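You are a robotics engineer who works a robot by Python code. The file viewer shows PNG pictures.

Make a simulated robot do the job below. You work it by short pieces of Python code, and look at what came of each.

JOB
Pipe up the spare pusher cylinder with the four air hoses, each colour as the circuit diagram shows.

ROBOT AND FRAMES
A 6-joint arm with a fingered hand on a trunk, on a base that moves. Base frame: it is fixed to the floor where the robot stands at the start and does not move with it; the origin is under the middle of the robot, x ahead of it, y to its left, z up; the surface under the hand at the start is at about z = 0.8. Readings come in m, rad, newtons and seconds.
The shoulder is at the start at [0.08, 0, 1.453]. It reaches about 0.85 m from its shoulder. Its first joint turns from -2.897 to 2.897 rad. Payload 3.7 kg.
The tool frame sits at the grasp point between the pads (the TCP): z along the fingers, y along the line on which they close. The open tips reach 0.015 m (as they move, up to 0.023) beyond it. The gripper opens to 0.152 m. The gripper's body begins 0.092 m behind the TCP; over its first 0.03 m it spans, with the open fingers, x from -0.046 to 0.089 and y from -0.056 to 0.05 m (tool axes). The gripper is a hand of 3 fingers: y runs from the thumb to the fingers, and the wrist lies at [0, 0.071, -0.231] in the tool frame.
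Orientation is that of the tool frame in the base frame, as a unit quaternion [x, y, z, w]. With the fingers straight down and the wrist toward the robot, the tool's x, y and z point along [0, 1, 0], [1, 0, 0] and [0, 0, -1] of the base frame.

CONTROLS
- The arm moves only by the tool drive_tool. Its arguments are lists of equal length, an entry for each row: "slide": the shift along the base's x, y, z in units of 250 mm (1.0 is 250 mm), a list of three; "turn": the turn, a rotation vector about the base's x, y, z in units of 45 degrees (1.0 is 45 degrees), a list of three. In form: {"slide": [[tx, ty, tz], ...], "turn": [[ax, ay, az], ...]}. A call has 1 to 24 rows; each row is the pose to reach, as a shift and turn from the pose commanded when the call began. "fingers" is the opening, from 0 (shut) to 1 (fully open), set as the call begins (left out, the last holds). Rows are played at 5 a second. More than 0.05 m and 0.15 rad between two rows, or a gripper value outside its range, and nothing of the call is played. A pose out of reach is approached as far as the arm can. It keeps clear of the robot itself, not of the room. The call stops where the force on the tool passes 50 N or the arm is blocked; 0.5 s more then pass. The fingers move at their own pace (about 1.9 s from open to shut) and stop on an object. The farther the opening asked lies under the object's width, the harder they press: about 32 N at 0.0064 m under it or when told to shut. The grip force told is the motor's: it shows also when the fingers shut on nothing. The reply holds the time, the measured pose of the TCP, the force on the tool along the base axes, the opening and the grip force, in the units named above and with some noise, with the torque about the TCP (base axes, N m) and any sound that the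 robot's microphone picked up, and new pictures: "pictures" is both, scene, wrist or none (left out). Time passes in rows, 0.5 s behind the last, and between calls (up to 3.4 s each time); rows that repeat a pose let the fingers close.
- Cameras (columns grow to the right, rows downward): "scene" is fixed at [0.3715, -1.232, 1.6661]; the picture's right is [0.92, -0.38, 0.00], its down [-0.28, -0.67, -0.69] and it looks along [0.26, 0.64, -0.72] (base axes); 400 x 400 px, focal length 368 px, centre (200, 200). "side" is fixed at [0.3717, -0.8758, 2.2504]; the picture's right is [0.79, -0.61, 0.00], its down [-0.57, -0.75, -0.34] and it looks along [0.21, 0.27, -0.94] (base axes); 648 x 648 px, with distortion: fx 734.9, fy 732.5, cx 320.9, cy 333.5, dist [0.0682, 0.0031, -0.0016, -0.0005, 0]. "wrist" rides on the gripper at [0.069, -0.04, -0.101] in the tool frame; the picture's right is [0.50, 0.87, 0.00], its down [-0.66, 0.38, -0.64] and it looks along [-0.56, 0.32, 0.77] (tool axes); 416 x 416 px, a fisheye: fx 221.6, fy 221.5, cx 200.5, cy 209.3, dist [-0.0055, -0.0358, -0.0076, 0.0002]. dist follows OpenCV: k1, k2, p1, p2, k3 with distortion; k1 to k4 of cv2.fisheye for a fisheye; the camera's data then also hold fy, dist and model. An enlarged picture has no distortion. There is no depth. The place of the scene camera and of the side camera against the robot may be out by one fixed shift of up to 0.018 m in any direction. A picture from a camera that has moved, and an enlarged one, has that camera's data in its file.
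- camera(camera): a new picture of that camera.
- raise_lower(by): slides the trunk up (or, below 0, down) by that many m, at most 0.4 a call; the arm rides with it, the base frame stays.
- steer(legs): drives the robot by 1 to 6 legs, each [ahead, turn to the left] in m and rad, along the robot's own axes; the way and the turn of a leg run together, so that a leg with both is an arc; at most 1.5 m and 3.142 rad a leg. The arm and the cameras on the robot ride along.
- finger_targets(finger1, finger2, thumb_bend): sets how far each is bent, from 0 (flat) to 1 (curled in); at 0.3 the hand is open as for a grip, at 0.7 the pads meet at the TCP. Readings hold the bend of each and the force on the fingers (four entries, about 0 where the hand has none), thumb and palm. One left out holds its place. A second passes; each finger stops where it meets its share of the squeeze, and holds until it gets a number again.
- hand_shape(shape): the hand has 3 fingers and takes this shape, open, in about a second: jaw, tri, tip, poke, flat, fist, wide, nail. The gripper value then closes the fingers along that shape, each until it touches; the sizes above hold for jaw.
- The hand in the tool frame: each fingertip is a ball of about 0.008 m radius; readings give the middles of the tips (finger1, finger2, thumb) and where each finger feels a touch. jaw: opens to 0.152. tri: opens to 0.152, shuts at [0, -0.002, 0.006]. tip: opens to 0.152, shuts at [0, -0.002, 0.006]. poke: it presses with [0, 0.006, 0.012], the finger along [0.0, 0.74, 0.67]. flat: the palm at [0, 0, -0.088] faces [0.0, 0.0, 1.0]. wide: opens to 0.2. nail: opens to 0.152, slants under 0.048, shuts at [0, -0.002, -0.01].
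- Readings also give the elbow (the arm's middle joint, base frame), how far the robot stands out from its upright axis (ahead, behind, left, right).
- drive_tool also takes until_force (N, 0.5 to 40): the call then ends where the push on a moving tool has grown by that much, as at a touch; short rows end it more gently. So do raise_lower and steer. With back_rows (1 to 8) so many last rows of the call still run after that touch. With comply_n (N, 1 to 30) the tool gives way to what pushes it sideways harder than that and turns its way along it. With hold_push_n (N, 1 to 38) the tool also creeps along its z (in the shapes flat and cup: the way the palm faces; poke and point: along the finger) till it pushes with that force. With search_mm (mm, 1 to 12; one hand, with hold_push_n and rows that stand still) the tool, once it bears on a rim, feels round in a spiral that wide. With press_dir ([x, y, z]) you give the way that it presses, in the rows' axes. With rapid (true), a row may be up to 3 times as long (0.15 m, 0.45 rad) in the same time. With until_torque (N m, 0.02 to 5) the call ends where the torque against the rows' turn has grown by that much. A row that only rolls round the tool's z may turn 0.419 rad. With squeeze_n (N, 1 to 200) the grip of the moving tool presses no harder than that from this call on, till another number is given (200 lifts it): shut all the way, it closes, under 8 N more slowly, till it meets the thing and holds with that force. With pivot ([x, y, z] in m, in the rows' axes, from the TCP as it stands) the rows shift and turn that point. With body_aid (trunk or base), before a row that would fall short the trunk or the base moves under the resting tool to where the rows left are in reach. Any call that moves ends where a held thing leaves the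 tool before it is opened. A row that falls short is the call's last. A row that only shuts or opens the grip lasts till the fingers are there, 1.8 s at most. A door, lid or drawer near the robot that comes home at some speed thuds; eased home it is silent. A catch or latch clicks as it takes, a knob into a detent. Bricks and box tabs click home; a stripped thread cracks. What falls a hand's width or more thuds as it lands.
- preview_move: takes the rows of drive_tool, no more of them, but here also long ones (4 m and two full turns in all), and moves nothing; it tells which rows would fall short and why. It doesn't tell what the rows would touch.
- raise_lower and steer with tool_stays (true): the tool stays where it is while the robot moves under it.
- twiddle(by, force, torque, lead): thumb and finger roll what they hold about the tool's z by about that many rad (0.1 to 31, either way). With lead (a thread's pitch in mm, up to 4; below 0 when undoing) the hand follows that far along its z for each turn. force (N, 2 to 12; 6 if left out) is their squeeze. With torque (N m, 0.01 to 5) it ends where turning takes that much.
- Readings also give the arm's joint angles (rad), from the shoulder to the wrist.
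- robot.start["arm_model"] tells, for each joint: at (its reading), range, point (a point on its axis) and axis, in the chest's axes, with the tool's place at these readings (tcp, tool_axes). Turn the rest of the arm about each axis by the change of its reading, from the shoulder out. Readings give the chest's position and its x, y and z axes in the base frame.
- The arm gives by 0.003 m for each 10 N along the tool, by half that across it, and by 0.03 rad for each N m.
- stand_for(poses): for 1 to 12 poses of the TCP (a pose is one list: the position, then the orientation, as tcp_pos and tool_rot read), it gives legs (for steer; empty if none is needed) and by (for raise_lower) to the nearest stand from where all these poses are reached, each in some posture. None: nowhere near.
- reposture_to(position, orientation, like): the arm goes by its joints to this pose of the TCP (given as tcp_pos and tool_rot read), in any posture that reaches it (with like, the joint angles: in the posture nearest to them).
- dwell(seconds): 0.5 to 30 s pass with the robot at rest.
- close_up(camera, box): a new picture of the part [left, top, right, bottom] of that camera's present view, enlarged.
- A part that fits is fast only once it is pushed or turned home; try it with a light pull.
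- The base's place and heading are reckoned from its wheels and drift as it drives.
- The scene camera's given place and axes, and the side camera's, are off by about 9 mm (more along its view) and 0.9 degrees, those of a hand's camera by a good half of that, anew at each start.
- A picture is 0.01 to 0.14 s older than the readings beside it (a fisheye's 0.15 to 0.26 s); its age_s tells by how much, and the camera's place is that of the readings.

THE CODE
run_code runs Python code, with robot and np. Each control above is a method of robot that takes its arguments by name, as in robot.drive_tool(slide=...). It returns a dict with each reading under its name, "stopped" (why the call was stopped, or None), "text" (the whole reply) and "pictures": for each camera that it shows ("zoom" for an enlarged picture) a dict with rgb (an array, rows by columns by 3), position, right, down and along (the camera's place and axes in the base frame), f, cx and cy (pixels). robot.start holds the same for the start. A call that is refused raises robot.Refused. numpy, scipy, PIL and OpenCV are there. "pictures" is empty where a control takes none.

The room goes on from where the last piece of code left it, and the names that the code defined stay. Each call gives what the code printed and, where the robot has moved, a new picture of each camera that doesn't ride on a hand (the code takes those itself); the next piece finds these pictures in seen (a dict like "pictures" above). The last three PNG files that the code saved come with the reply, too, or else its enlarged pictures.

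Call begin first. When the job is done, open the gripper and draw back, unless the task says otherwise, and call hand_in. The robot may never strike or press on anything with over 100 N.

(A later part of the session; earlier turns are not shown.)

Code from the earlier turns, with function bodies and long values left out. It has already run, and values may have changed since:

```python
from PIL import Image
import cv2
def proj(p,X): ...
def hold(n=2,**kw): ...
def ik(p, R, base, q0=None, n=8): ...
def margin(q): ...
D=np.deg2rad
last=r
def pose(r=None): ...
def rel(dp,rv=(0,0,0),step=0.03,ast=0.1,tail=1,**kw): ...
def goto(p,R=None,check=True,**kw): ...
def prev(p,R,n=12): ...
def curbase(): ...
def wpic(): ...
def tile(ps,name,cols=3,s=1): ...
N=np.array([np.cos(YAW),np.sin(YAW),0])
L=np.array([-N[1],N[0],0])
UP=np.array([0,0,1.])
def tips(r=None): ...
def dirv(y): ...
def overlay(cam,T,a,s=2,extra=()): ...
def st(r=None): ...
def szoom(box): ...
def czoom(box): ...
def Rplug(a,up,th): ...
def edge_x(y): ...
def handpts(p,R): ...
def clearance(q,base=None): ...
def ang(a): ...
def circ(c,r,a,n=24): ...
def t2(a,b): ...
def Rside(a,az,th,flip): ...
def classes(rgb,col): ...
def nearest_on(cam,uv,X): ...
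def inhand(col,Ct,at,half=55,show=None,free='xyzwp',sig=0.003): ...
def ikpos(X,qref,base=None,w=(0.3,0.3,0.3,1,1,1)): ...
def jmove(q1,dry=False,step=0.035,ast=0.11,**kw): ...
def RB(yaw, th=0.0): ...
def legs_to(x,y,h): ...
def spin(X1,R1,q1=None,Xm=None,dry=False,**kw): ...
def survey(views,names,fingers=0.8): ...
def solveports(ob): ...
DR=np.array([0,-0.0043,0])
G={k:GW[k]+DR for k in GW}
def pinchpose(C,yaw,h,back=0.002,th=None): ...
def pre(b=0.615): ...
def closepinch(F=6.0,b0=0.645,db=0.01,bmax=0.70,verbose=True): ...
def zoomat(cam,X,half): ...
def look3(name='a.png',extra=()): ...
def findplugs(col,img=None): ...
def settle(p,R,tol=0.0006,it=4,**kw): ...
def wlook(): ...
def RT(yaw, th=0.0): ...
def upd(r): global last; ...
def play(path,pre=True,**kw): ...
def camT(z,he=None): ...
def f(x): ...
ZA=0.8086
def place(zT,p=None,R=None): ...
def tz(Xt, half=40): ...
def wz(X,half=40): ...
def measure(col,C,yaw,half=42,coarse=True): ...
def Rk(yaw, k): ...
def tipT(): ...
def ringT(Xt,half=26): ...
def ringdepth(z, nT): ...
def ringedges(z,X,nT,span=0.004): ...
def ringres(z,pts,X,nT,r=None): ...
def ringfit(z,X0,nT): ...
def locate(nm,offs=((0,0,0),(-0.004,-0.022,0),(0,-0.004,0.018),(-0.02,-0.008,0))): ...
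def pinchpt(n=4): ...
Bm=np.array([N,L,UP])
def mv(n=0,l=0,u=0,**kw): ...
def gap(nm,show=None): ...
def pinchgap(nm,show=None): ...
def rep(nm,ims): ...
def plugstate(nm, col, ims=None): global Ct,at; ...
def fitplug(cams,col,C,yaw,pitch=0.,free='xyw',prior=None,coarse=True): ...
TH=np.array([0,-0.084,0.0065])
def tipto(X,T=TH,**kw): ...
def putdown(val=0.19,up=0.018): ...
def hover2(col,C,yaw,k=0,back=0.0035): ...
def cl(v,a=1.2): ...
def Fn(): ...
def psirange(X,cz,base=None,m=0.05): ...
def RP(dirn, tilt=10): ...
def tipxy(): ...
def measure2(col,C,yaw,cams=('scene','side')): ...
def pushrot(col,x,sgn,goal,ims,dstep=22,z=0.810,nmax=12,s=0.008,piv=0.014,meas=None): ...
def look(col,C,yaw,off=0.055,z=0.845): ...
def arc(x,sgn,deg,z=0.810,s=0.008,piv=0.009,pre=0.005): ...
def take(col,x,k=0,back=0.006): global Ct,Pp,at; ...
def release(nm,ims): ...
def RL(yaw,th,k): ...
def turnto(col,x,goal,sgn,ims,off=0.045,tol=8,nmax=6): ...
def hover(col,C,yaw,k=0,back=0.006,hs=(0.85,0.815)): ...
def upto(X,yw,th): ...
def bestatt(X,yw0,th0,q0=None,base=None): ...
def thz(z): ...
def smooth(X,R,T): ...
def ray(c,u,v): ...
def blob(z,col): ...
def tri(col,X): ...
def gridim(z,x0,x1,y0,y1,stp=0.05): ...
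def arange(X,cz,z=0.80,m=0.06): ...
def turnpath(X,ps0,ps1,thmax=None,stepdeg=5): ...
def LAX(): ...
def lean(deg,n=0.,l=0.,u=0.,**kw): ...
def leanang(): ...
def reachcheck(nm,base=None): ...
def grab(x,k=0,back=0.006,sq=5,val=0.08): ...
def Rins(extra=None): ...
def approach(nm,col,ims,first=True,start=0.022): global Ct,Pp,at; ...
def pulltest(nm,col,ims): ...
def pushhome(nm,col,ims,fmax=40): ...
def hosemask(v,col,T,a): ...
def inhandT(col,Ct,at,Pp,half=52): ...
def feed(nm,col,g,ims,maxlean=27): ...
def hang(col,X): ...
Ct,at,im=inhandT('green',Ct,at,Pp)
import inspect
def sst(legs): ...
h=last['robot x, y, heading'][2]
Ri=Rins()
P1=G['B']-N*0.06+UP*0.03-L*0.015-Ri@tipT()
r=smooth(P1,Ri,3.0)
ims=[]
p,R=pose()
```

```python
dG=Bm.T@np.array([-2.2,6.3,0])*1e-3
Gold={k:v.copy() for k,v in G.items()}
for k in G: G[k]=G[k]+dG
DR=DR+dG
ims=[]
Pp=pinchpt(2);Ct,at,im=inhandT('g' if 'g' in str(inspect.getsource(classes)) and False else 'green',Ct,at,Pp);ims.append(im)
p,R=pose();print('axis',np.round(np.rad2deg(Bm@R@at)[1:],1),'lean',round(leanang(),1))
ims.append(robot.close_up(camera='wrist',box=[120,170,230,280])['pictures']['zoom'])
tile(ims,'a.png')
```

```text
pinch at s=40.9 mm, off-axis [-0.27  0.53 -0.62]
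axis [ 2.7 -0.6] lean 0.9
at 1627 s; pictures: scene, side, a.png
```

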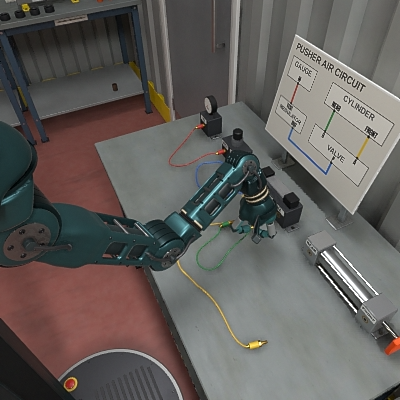

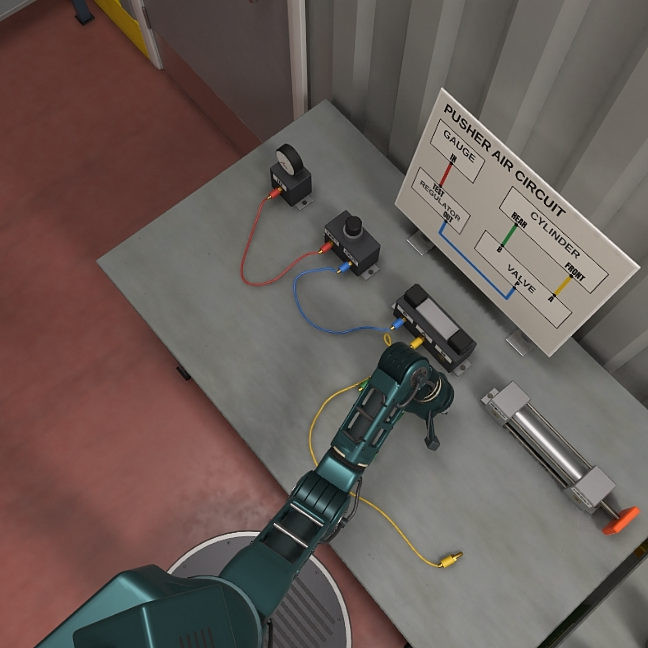

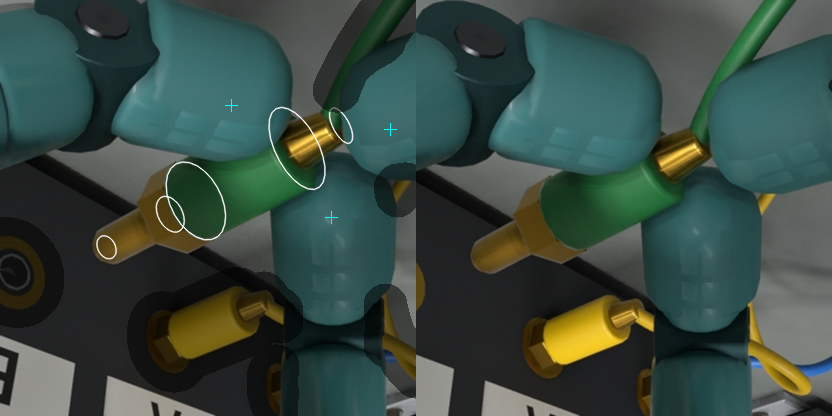

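```python
nm,col='B','green'
Ri=Rins()
r=goto(G[nm]-N*0.04+UP*0.008-L*0.012-Ri@tipT(),Ri,check=False,step=0.008,ast=0.05,tail=0)
ims=[]
g=approach(nm,col,ims)
print(g);st()
tile(ims,'a.png')
```

```text
pinch at s=40.9 mm, off-axis [-0.37  0.73 -0.78]
axis [1.5 3.3] lean 4.7
gap [22.9  0.7  0.6] [-0.3  0.1  0.4]
gap [ 8.7 -0.7 -0.3] [-0.  -0.1 -0.2]
gap [ 3.7  0.7 -0.1] [-0.1 -0.1  0.3]
gap [ 3.2 -0.3  0.2] [-0.   0.3  0. ]
[ 3.1958 -0.3407  0.2148]
p [0.7869, -0.6642, 0.8286] F [-0.05, 0.26, 0.05] T [0.01, 0.03, 0.0] grip 4.8 bend [0.74, 0.73, 0.58] ff [0.1, 3.8, 0.1, 0.0, 3.7, 0.0] 
  tips [[0.0102, 0.0049, -0.0131], [-0.0129, 0.0076, -0.0108], [0.0, -0.0166, -0.0099]] touch [None, [-0.0105, 0.0009, -0.0083], [-0.002, -0.0099, -0.0106]]
at 1638 s; pictures: scene, side, a.png
```

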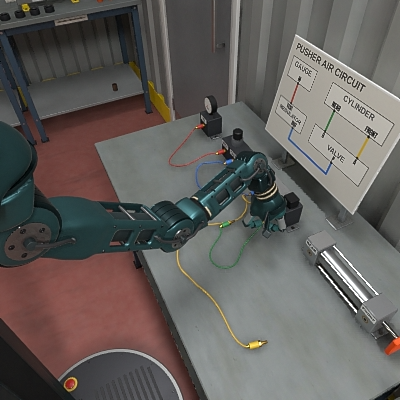

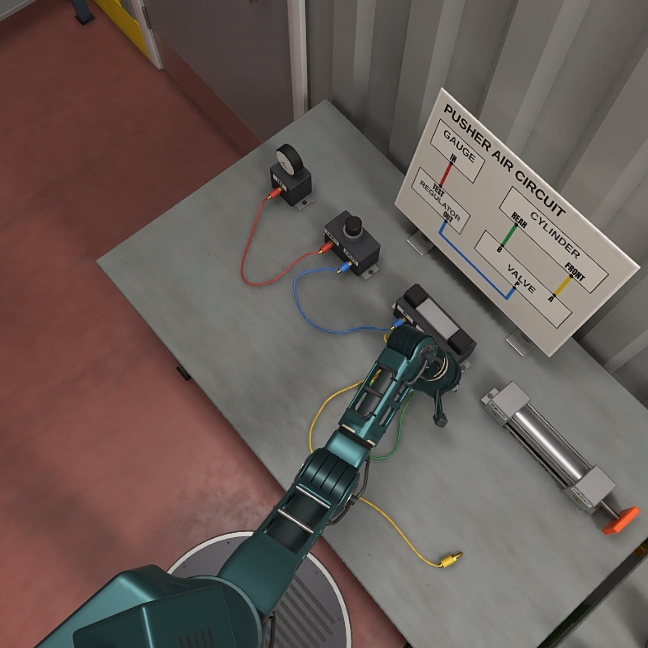

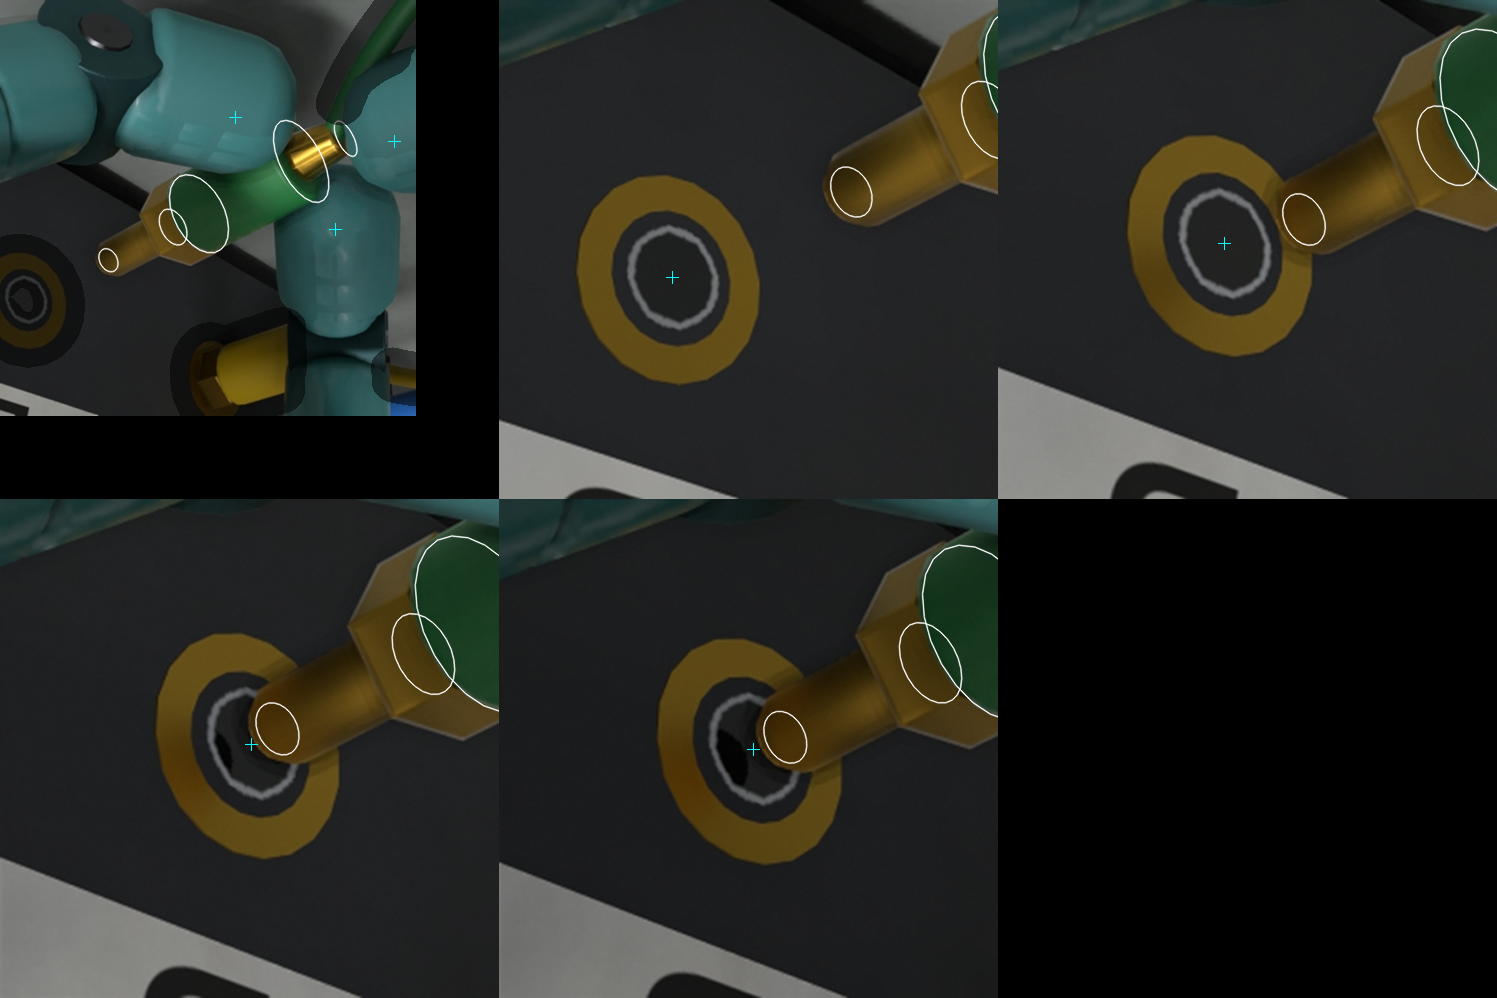

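```python
ims=[]
ok=feed(nm,col,g,ims,maxlean=27);print(ok);st()
tile(ims,'a.png')
```

```text
depth 2.1 err at face [ 0.6 -0.7] axis deg [2.8 2.4] pinch s 41.0 ring-pinch [38.9  0.4  1.2] F [-0.1 -0.3 -0.1] ff [0.  3.9 3.7]
  depth 3.3 err at face [ 0.8 -0.9] axis deg [2.3 2.7] pinch s 40.8 ring-pinch [37.6 -0.2  1.6] F [-0.   0.3  0.1] ff [0.1 3.7 3.8]
  depth 4.5 err at face [ 0.  -0.8] axis deg [1.4 1.6] pinch s 40.4 ring-pinch [35.9 -0.1  0.5] F [-2.2 -0.2 -1. ] ff [0.  4.4 3.7]
   lean 10.4 d 5.0 [-0.01, 0.01, -0.03]
  depth 5.2 err at face [-0.6 -0.6] axis deg [2.2 2.6] pinch s 39.8 ring-pinch [34.6  1.   0.7] F [-3.9  0.8 -0.7] ff [0.  5.6 3.8]
   lean 15.7 d 6.3 [-0.04, -0.02, 0.04]
  depth 7.0 err at face [-0.6 -0.4] axis deg [0.9 2.3] pinch s 40.0 ring-pinch [33.   0.2  0.2] F [-2.9  0.3 -1.5] ff [0.2 9.6 7.6]
   lean 21.1 d 7.9 [0.04, -0.01, -0.01]
  depth 9.0 err at face [-0.3 -0.4] axis deg [-0.1  4.5] pinch s 40.4 ring-pinch [31.3 -0.6  1.4] F [-4.9  0.1 -1.3] ff [ 0.1 10.1  8.6]
   lean 26.9 d 9.6 [-0.01, 0.03, -0.03]
True
p [0.8036, -0.6638, 0.8264] F [-4.92, -0.14, -1.33] T [-0.01, 0.03, -0.03] grip 8.5 bend [0.75, 0.72, 0.58] ff [0.1, 10.1, 0.0, 0.1, 8.6, 0.0] 
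  tips [[0.0073, 0.0053, -0.0131], [-0.0133, 0.0066, -0.0099], [0.0008, -0.0159, -0.0102]] touch [None, [-0.0103, 0.0004, -0.0049], [-0.0027, -0.0097, -0.0074]]
at 1648 s; pictures: scene, side, a.png
```

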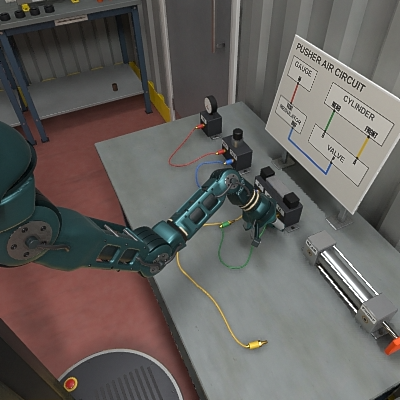

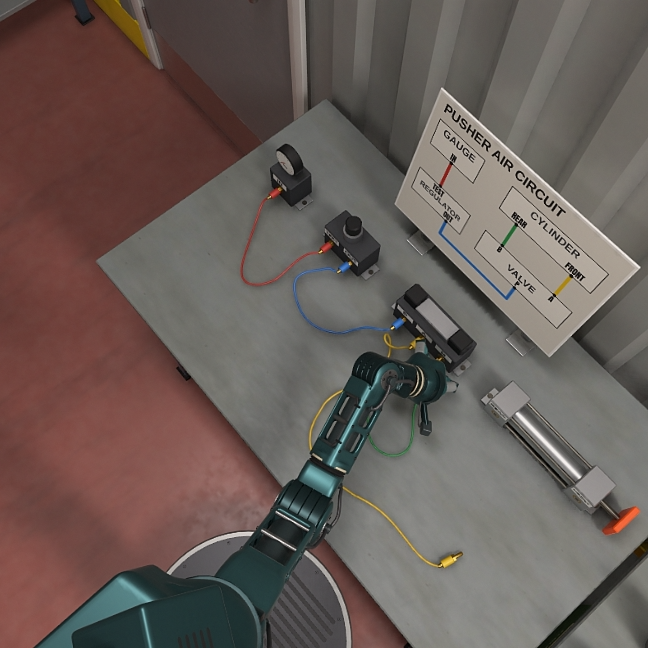

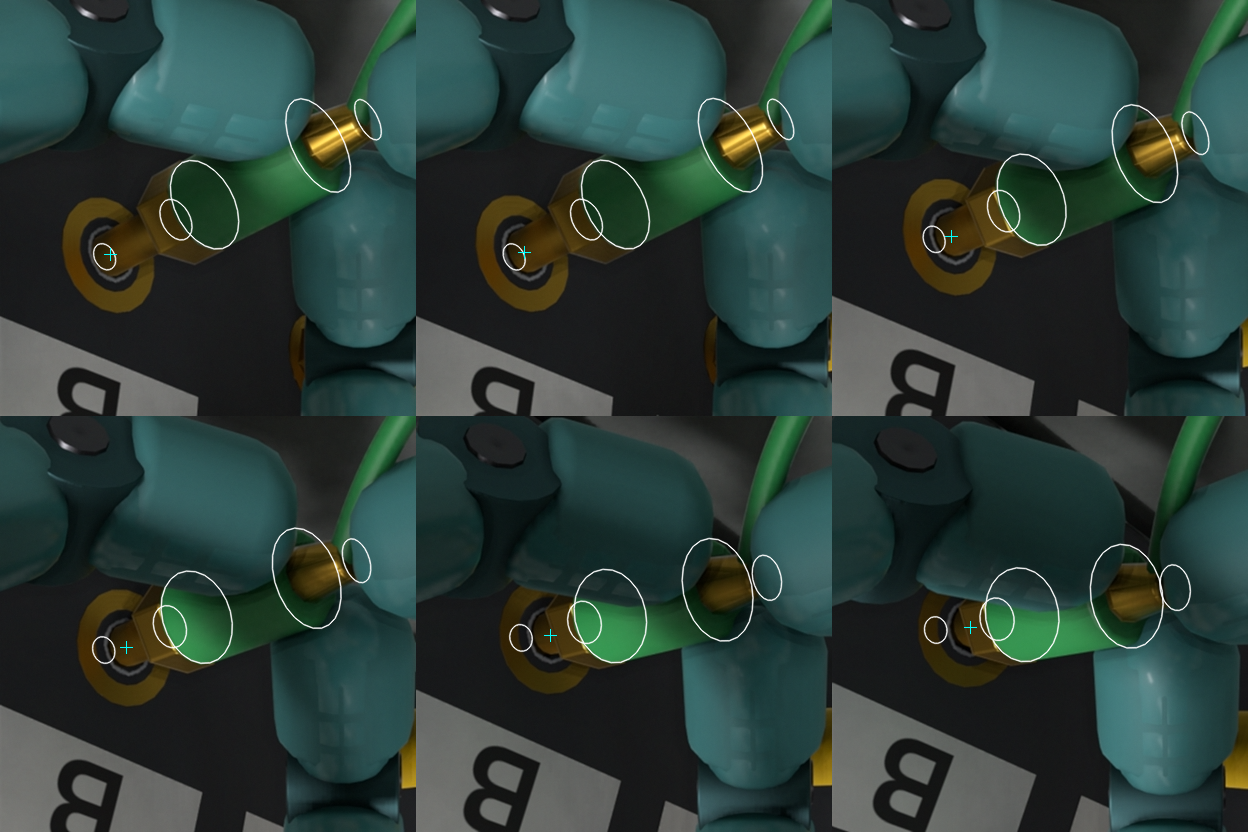

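```python
ims=[]
snap=pushhome(nm,col,ims);print(snap);st()
tile(ims,'a.png',s=2)
```

```text
[-7.1 -0.1 -0.4] Tz -0.02 [0.8032, -0.664, 0.8272] [ 1.6 13.8 13.3]
[-10.8   0.1  -1.2] Tz -0.04 [0.8034, -0.664, 0.8271] [ 2.3 15.5 14.5]
[-13.    1.    0.6] Tz -0.01 [0.8047, -0.6637, 0.8265] [ 2.9 16.5 14.6]
[-16.8  -1.    0.1] Tz -0.06 [0.8052, -0.6634, 0.8263] [ 6.  20.4 21.5]
[-17.9   0.4   0. ] Tz -0.03 [0.8049, -0.6637, 0.8271] [ 6.2 21.6 21.2]
[-20.1   0.2  -0.3] Tz -0.06 [0.8053, -0.6636, 0.827] [ 7.3 22.5 22.2]
[-23.1  -0.4   0.8] Tz -0.05 [0.8048, -0.6626, 0.8255] [ 8.7 23.4 23.5]
[-25.7   0.2   1.1] Tz -0.04 [0.8052, -0.6625, 0.8252] [ 9.4 25.1 24.9]
[-28.1  -0.1   0.8] Tz -0.04 [0.8072, -0.6632, 0.8246] [10.  26.  25.8]
  >> heard: snap
[-21.5  -0.2   2.2] Tz -0.07 [0.8114, -0.6619, 0.828] [10.2 24.9 24.8]
  depth 14.5 err at face [ 1.1 -0.8] axis deg [ 2.8 -0.7] pinch s 38.2 ring-pinch [23.6 -0.8  0.6] F [-21.5  -0.2   2.2] ff [10.2 24.9 24.8]
True
p [0.8114, -0.6619, 0.828] F [-21.42, -1.21, 2.16] T [0.01, -0.17, -0.07] grip 17.9 bend [0.77, 0.73, 0.59] ff [10.2, 24.9, 0.0, 0.1, 24.8, 0.0] 
  tips [[0.0067, 0.0036, -0.0155], [-0.0119, 0.0066, -0.0093], [-0.0008, -0.0144, -0.0113]] touch [[0.0024, 0.0007, -0.0128], [-0.0098, 0.0015, -0.007], [-0.0031, -0.0083, -0.0081]]
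at 1661 s; pictures: scene, side, a.png
```

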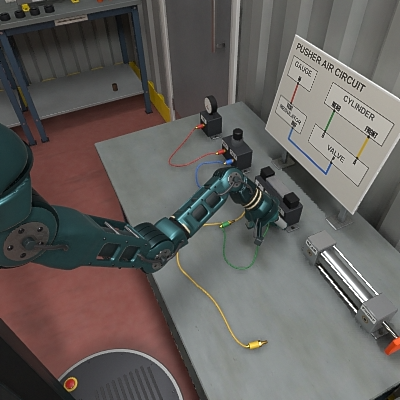

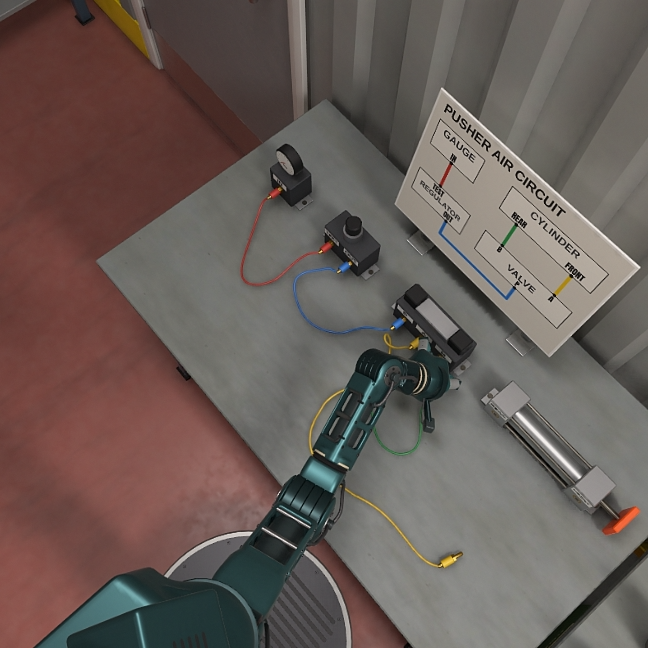

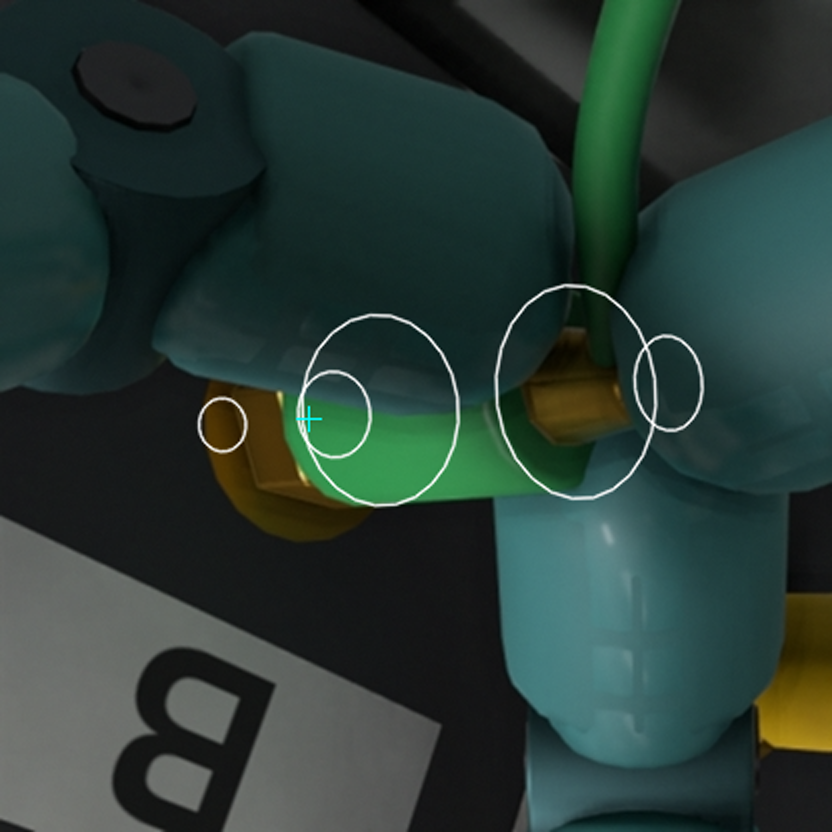

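```python
ims=[]
ok=pulltest(nm,col,ims);print(ok)
release(nm,ims)
tile(ims,'a.png')
```

```text
bottom [-23.5  -0.5   1.5] [0.8115, -0.6619, 0.8279]
eased [-3.6 -0.8  0.2] [0.0, 1.9, 0.0, 0.0, 3.5, 0.1] [0.8089, -0.664, 0.8288]
[-4.5 -0.6  1.2] [0.8118, -0.663, 0.8285] [0.  4.6 4.8]
[-0.7 -0.4  1.2] [0.8114, -0.663, 0.8281] [0.  5.2 5.2]
[ 2.6 -0.5  2.2] [0.8109, -0.6631, 0.8273] [0.  5.  5.2]
[ 3.6 -1.1  2.1] [0.8096, -0.6631, 0.8277] [0.  5.4 5.1]
  depth 15.0 err at face [ 1.1 -0.5] axis deg [ 2.9 -0.7] pinch s 40.7 ring-pinch [25.7 -0.4 -0.3] F [ 3.6 -1.1  2.1] ff [0.  5.4 5.1]
True
[ 0.5 -0.1  0.2] [0.1, 0.0, 0.1, 0.0, 0.0, 0.0]
[-1.   0.4 -0.5] [0.0, 0.0, 0.1, 0.0, 0.0, 0.0]
p [0.7755, -0.6653, 0.8877] F [-0.73, -0.11, 0.2] T [0.0, -0.02, 0.02] grip 0.0 bend [0.67, 0.67, 0.53] ff [0.0, 0.0, 0.1, 0.1, 0.0, 0.1] 
  tips [[0.0203, 0.012, -0.0099], [-0.0225, 0.0122, -0.0093], [0.0002, -0.0249, -0.0096]] touch None
at 1680 s; pictures: scene, side, a.png
```

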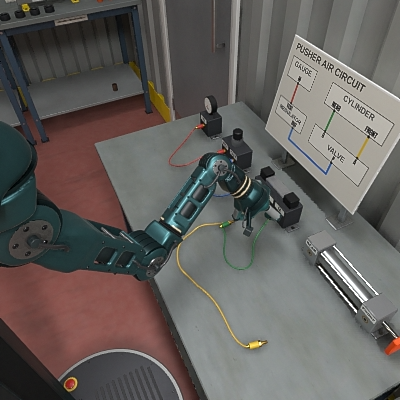

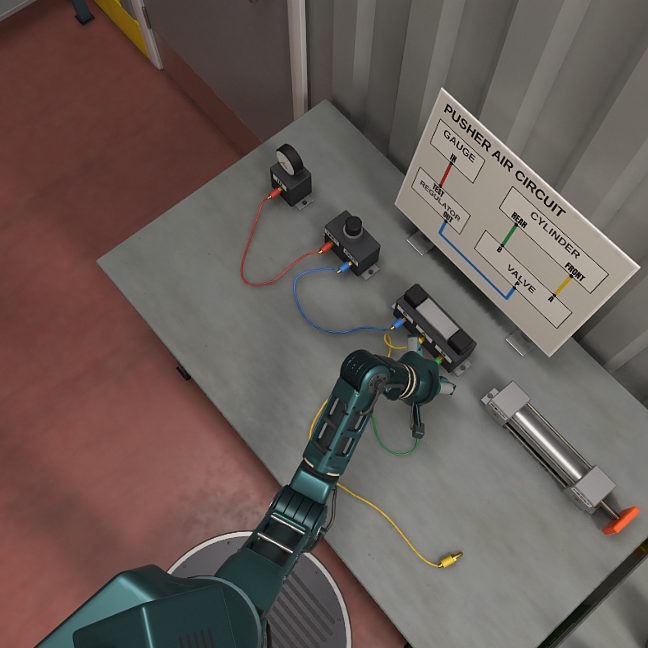

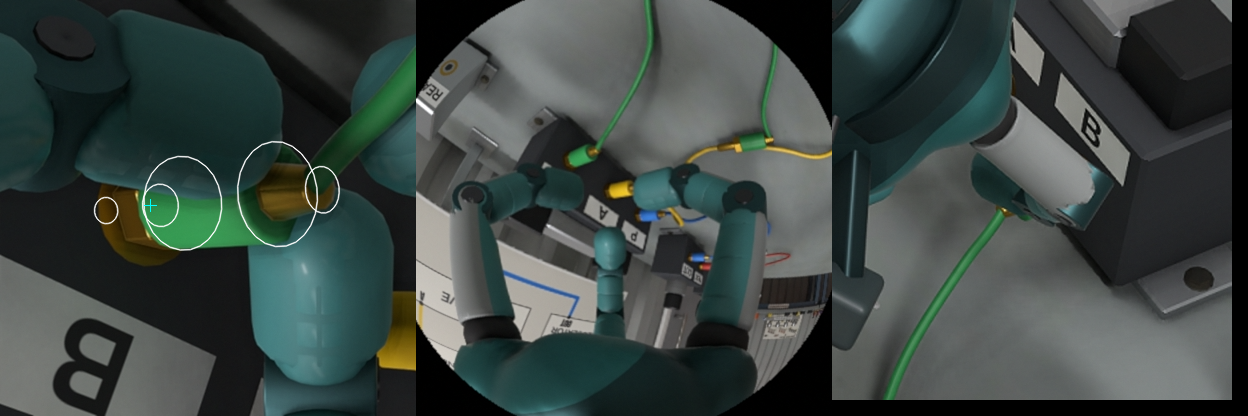

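```python
r=rel((-0.02,0,0.04),step=0.012,tail=0)
Rn=RB(0,D(8))
print(prev([0.68,-0.62,0.91],Rn))
r=smooth([0.68,-0.62,0.91],Rn,2.5);upd(hold(4,fingers=0.35));st();print(last['joint angles'])
ims=[wpic()]
x,im=measure('green',np.array([0.685,-0.615,ZA]),0.0,half=46);print(x,np.rad2deg(x[3]));ims.append(im)
tile(ims,'a.png',s=1.5)
```

```text
every row is in reach
fingertips at the last pose, as now bent (base frame): [[0.655, -0.62, 0.916], [0.692, -0.598, 0.921], [0.691, -0.641, 0.921]]
p [0.6796, -0.619, 0.9098] F [-0.2, -0.01, -0.11] T [-0.03, -0.01, 0.04] grip 0.0 bend [0.59, 0.59, 0.47] ff [0.0, 0.1, 0.0, 0.0, 0.0, 0.0] 
  tips [[0.0303, 0.0171, -0.0074], [-0.0299, 0.0182, -0.0058], [0.0001, -0.0348, -0.006]] touch None
[-0.559, 0.593, 0.0, 1.574, -0.866, -1.983, -1.843]
[ 0.6918 -0.612   0.8086  0.0721  0.    ] 4.128161383914529
at 1685 s; pictures: scene, side, a.png
```

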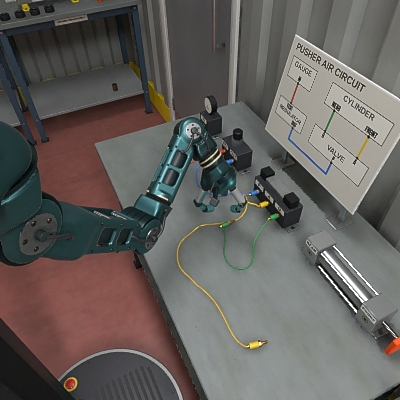

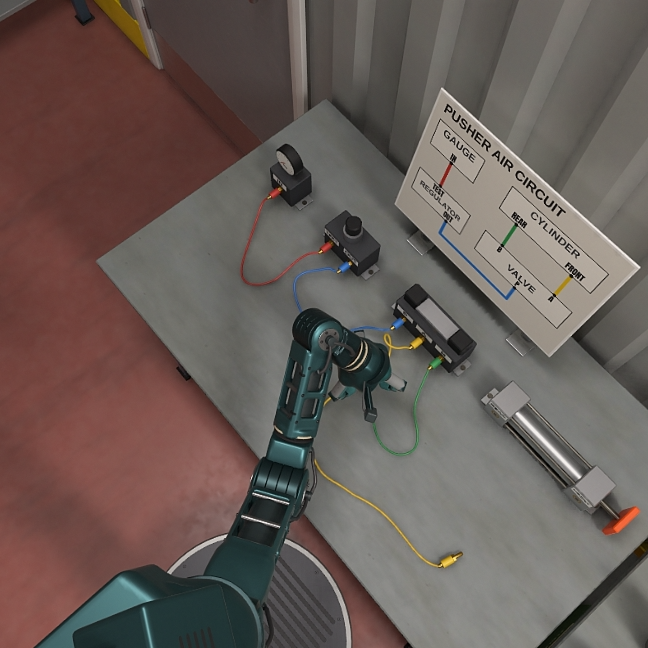

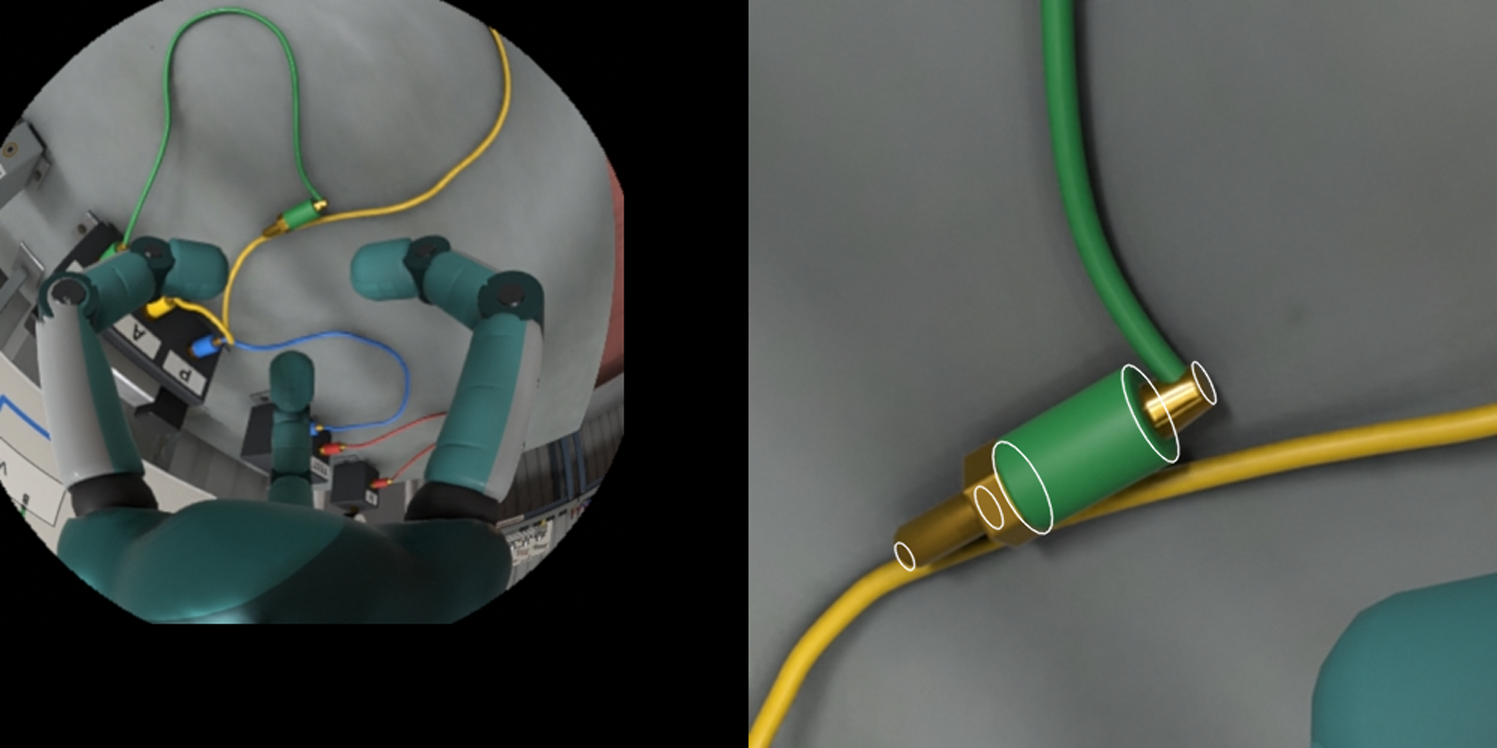

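```python
print(TH)
z=wz(np.array([0.65,-0.63,0.804]),100)
im=gridim(z,0.55,0.78,-0.75,-0.52,0.02) 
z2=cv2.resize(z['rgb'],None,fx=2,fy=2,interpolation=cv2.INTER_CUBIC)
for xx in np.arange(0.54,0.8,0.02):
    for yy in np.arange(-0.78,-0.5,0.02):
        u,v=proj(z,[xx,yy,0.804])[0]*2
        if 0<u<832 and 0<v<832:
            cv2.drawMarker(z2,(int(u),int(v)),(255,255,255),cv2.MARKER_CROSS,6,1);cv2.putText(z2,'%d,%d'%(round(xx*100),round(-yy*100)),(int(u)+3,int(v)-3),0,0.33,(255,255,255),1)
Image.fromarray(z2).save('a.png')
for dirn in (50,60,75,90):
  for cz in (1.28,1.33,1.37):
    R=RP(dirn,10);b=list(curbase());b[3]=cz;out=[]
    for X in ([0.635,-0.635,0.809],[0.65,-0.565,0.809],[0.635,-0.635,0.86]):
        s=ik(np.array(X)-R@TH,R,b,q0=last['joint angles'],n=1);out.append(round(margin(s[0]),2) if s else None)
    print(dirn,cz,out)
```

```text
[ 0.     -0.084   0.0065]
50 1.28 [None, None, None]
50 1.33 [None, None, None]
50 1.37 [None, None, None]
60 1.28 [None, None, None]
60 1.33 [None, None, None]
60 1.37 [None, None, None]
75 1.28 [None, None, None]
75 1.33 [None, None, None]
75 1.37 [None, None, None]
90 1.28 [None, None, None]
90 1.33 [None, None, None]
90 1.37 [None, None, None]
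at 1685 s; pictures: a.png
```

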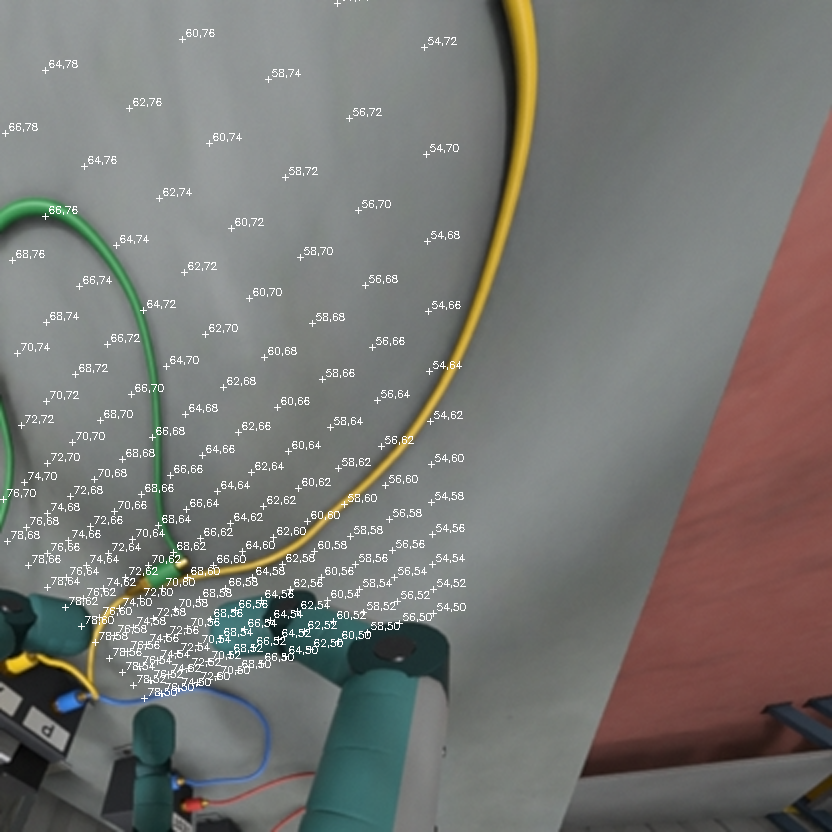

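```python
for dirn in (-90,-75,-60,-45,-30,-15):
  for cz in (1.28,1.33,1.37):
    R=RP(dirn,10);b=list(curbase());b[3]=cz;out=[]
    for X in ([0.648,-0.608,0.809],[0.665,-0.55,0.809],[0.648,-0.608,0.86]):
        s=ik(np.array(X)-R@TH,R,b,q0=last['joint angles'],n=1);out.append(round(float(margin(s[0])),2) if s else None)
    print(dirn,cz,out)
for cz in (1.24,1.28,1.33,1.37): print(cz,arange([0.68,-0.612],cz),arange([0.68,-0.75],cz),arange([0.58,-0.96],cz))
```

```text
-90 1.28 [None, None, None]
-90 1.33 [0.11, None, None]
-90 1.37 [0.32, None, 0.07]
-75 1.28 [None, 0.13, None]
-75 1.33 [0.12, 0.2, None]
-75 1.37 [0.27, None, 0.08]
-60 1.28 [0.01, 0.13, None]
-60 1.33 [0.16, 0.3, 0.01]
-60 1.37 [0.29, 0.44, 0.13]
-45 1.28 [0.08, 0.17, None]
-45 1.33 [0.23, 0.32, 0.08]
-45 1.37 [0.35, 0.47, 0.19]
-30 1.28 [0.16, 0.23, 0.02]
-30 1.33 [0.31, 0.38, 0.16]
-30 1.37 [0.44, 0.51, 0.28]
-15 1.28 [0.24, 0.3, 0.08]
-15 1.33 [0.4, 0.45, 0.24]
-15 1.37 [0.53, 0.58, 0.36]
1.24 [None, None] [None, None] [np.int64(-1), np.int64(55)]
1.28 [np.int64(7), np.int64(107)] [np.int64(7), np.int64(87)] [np.int64(-13), np.int64(55)]
1.33 [np.int64(-9), np.int64(107)] [np.int64(-13), np.int64(91)] [np.int64(-25), np.int64(59)]
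1.37 [np.int64(15), np.int64(107)] [np.int64(-53), np.int64(91)] [np.int64(-37), np.int64(59)]
at 1685 s; pictures: none, as the robot has not moved
```

```python
r=robot.raise_lower(by=0.07,tool_stays=True);upd(r);print(r['tcp_pos'],r['joint angles'],r['chest position'])
upd(hold(8,fingers=1.0))
R=RP(-50,10);X=np.array([0.646,-0.609,0.835])
print(prev(X-R@TH,R))
r=smooth(X-R@TH,R,3.0);upd(hold(3));st();print(tipxy(),tips())
z=wz(np.array([0.655,-0.60,0.806]),50)
im=cv2.resize(z['rgb'],None,fx=1.5,fy=1.5)
for X_ in ([0.646,-0.609,0.804],[0.66,-0.55,0.804]):
    u,v=proj(z,X_)[0]*1.5;cv2.drawMarker(im,(int(u),int(v)),(0,255,255),cv2.MARKER_CROSS,12,1)
tile([im,zoomat('scene',np.array([0.66,-0.6,0.81]),40)],'a.png')
```

```text
[0.6797, -0.6194, 0.9085] [-0.559, 0.518, 0.0, 1.426, -0.808, -1.833, -1.667] [0.17, -0.841, 1.3486]
every row is in reach
fingertips at the last pose, as now bent (base frame): [[0.509, -0.562, 0.859], [0.621, -0.468, 0.859], [0.645, -0.61, 0.837]]
p [0.593, -0.5484, 0.8575] F [-0.04, 0.14, -0.22] T [-0.01, 0.01, -0.04] grip 0.0 bend [0.3, 0.3, 0.3] ff [0.0, 0.0, 0.0, 0.0, 0.0, 0.0] 
  tips [[0.0728, 0.0425, 0.0059], [-0.0733, 0.042, 0.0057], [0.0003, -0.0838, 0.0062]] touch None
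[ 0.6456 -0.6108  0.8366] [[ 0.5097 -0.5626  0.8592]
 [ 0.6217 -0.4688  0.8589]
 [ 0.6453 -0.6109  0.8369]]
at 1694 s; pictures: scene, side, a.png
```

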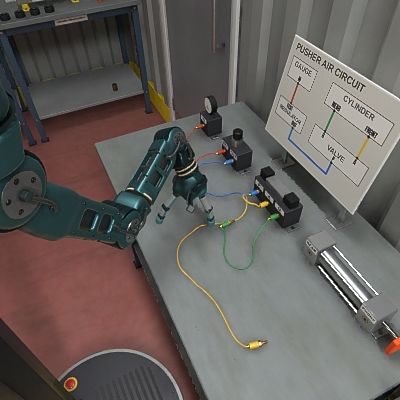

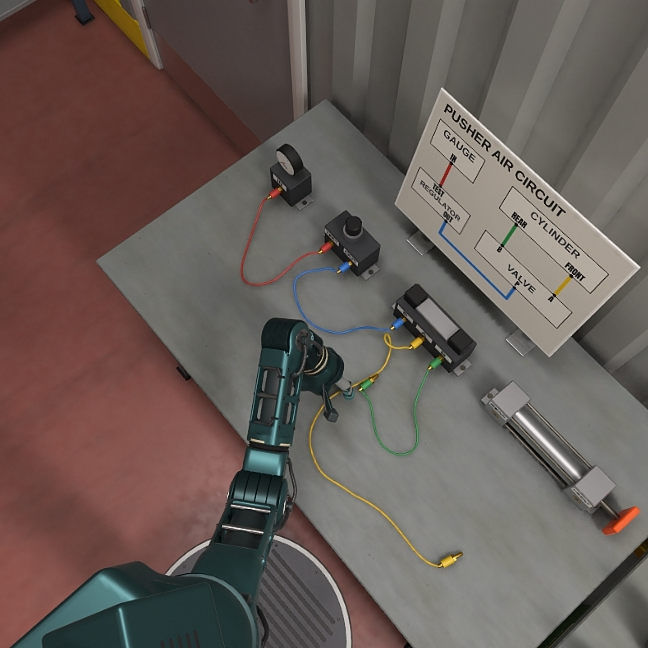

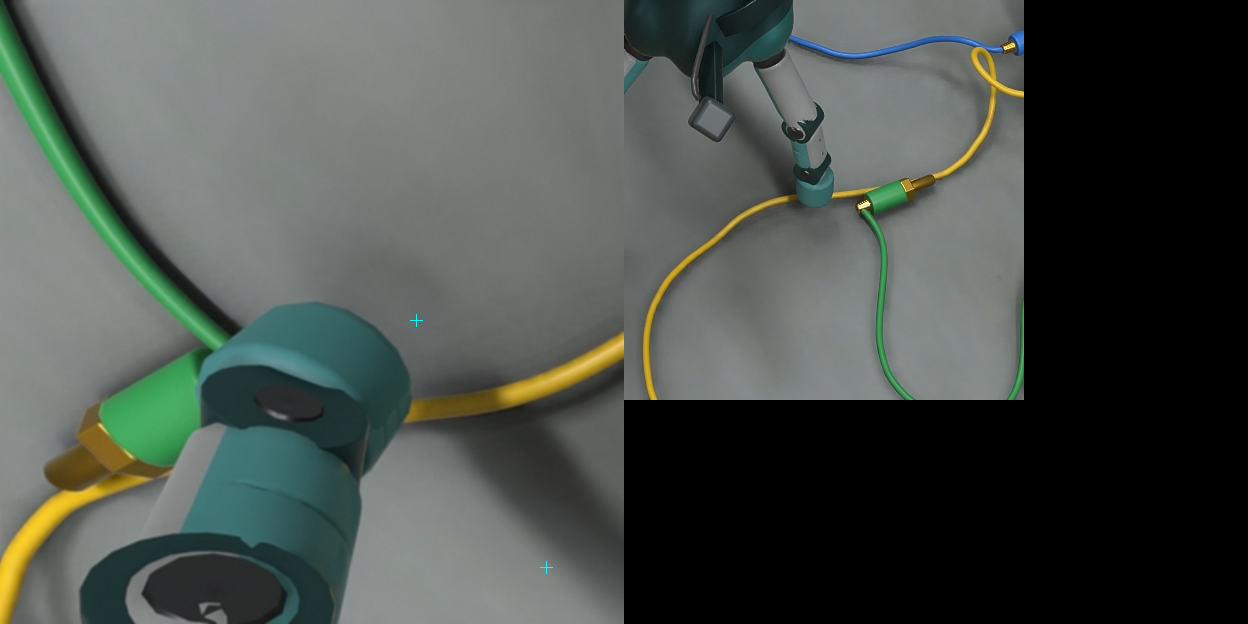

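```python
r=tipto([0.646,-0.609,0.815],step=0.005,tail=1)
r=rel((0,0,-0.010),step=0.0015,until_force=1.2,tail=0);print(tipxy(),last['finger forces'])
r=rel((0,0,0.001),tail=2);print(tipxy(),last['finger forces'],last['ft_force'])
r=rel((0.004,0.022,0),step=0.003,tail=0)
r=rel((0.018,0.034,0),step=0.003,tail=2);print(tipxy(),last['finger forces'],last['ft_force'])
tile([wpic(),zoomat('scene',np.array([0.66,-0.6,0.81]),40)],'a.png',s=1.5)
```

```text
STOPPED: stopped in row 7: the force on the tool changed by as much as was asked; the commanded pos
[ 0.6446 -0.609   0.8081] [0.0, 0.0, 0.0, 0.1, 0.4, 0.0]
[ 0.6453 -0.6077  0.809 ] [0.0, 0.1, 0.0, 0.0, 0.0, 0.0] [0.1, 0.2, 0.8]
[ 0.6667 -0.5526  0.8091] [0.0, 0.0, 0.1, 0.1, 0.1, 0.1] [-0.4, -0.6, 0.7]
at 1703 s; pictures: scene, side, a.png
```

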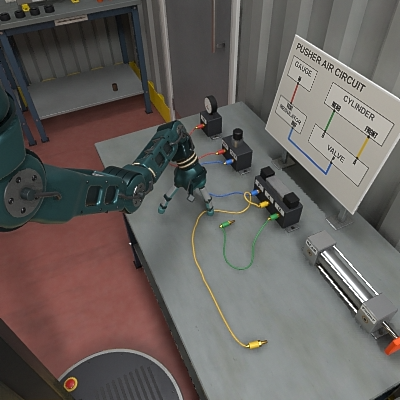

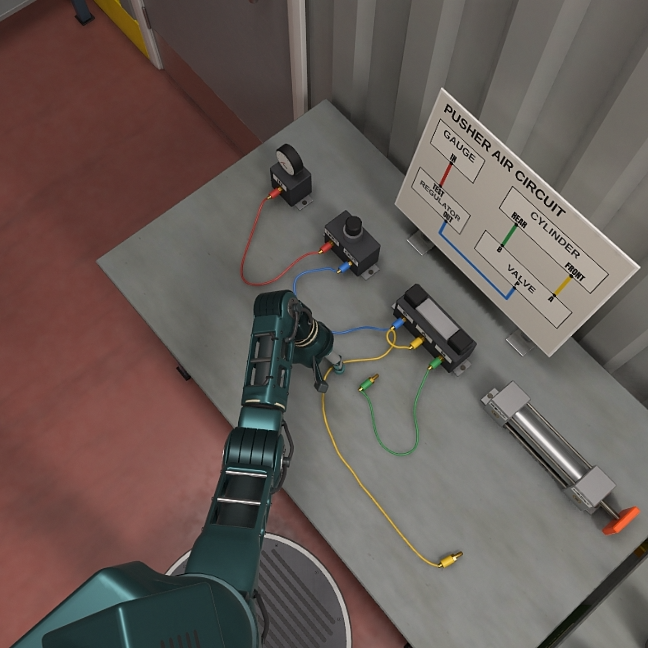

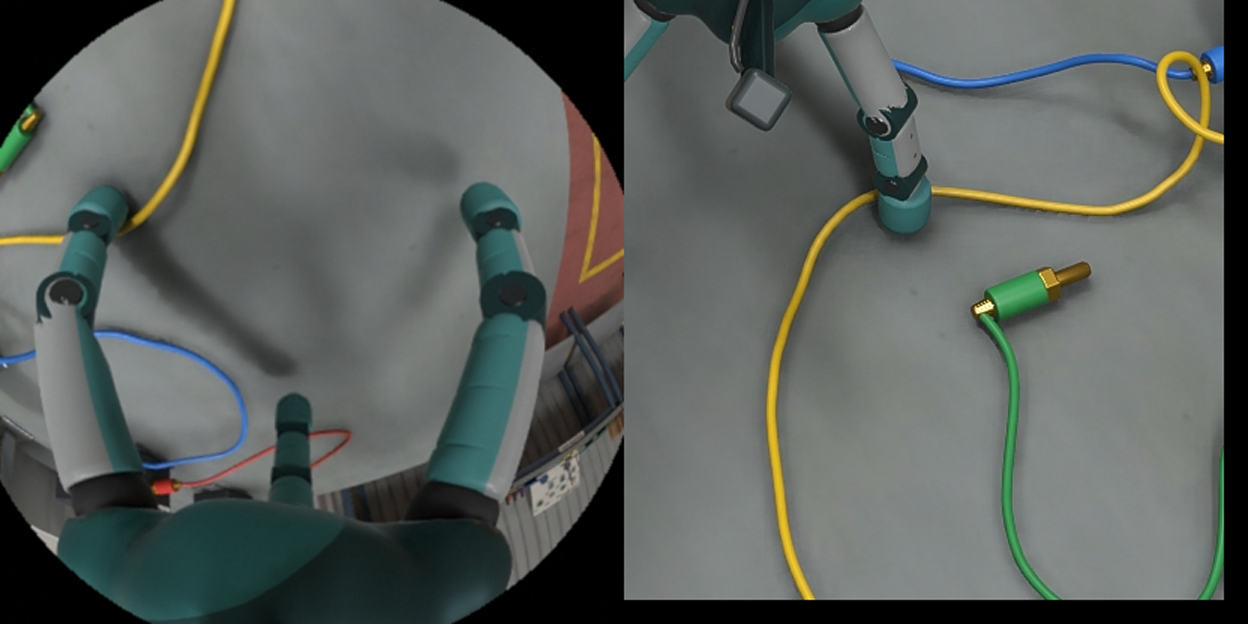

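```python
r=rel((0,-0.006,0.003),step=0.003,tail=0)
r=rel((0,0,0.025),step=0.006,tail=0)
print(prev(np.array([0.692,-0.662,0.835])-pose()[1]@TH,pose()[1]))
r=tipto([0.692,-0.662,0.835],step=0.015,tail=2)
r=tipto([0.692,-0.662,0.8095],step=0.004,tail=2,until_force=1.5);print(tipxy(),last['finger forces'],last['ft_force'])
ims=[zoomat('scene',np.array([0.67,-0.65,0.81]),30)]
r=tipto([0.652,-0.660,0.8092],step=0.003,tail=2);print(tipxy(),last['finger forces'],last['ft_force'])
ims+=[zoomat('scene',np.array([0.67,-0.65,0.81]),30),wpic()]
tile(ims,'a.png',s=1.2)
```

```text
every row is in reach
fingertips at the last pose, as now bent (base frame): [[0.555, -0.615, 0.857], [0.667, -0.52, 0.857], [0.691, -0.662, 0.836]]
[ 0.6926 -0.6601  0.8088] [0.0, 0.1, 0.0, 0.1, 0.0, 0.1] [-0.4, -0.8, 0.5]
[ 0.6509 -0.6613  0.8086] [0.1, 0.0, 0.1, 0.0, 0.0, 0.0] [0.4, -0.3, 0.2]
at 1713 s; pictures: scene, side, a.png
```

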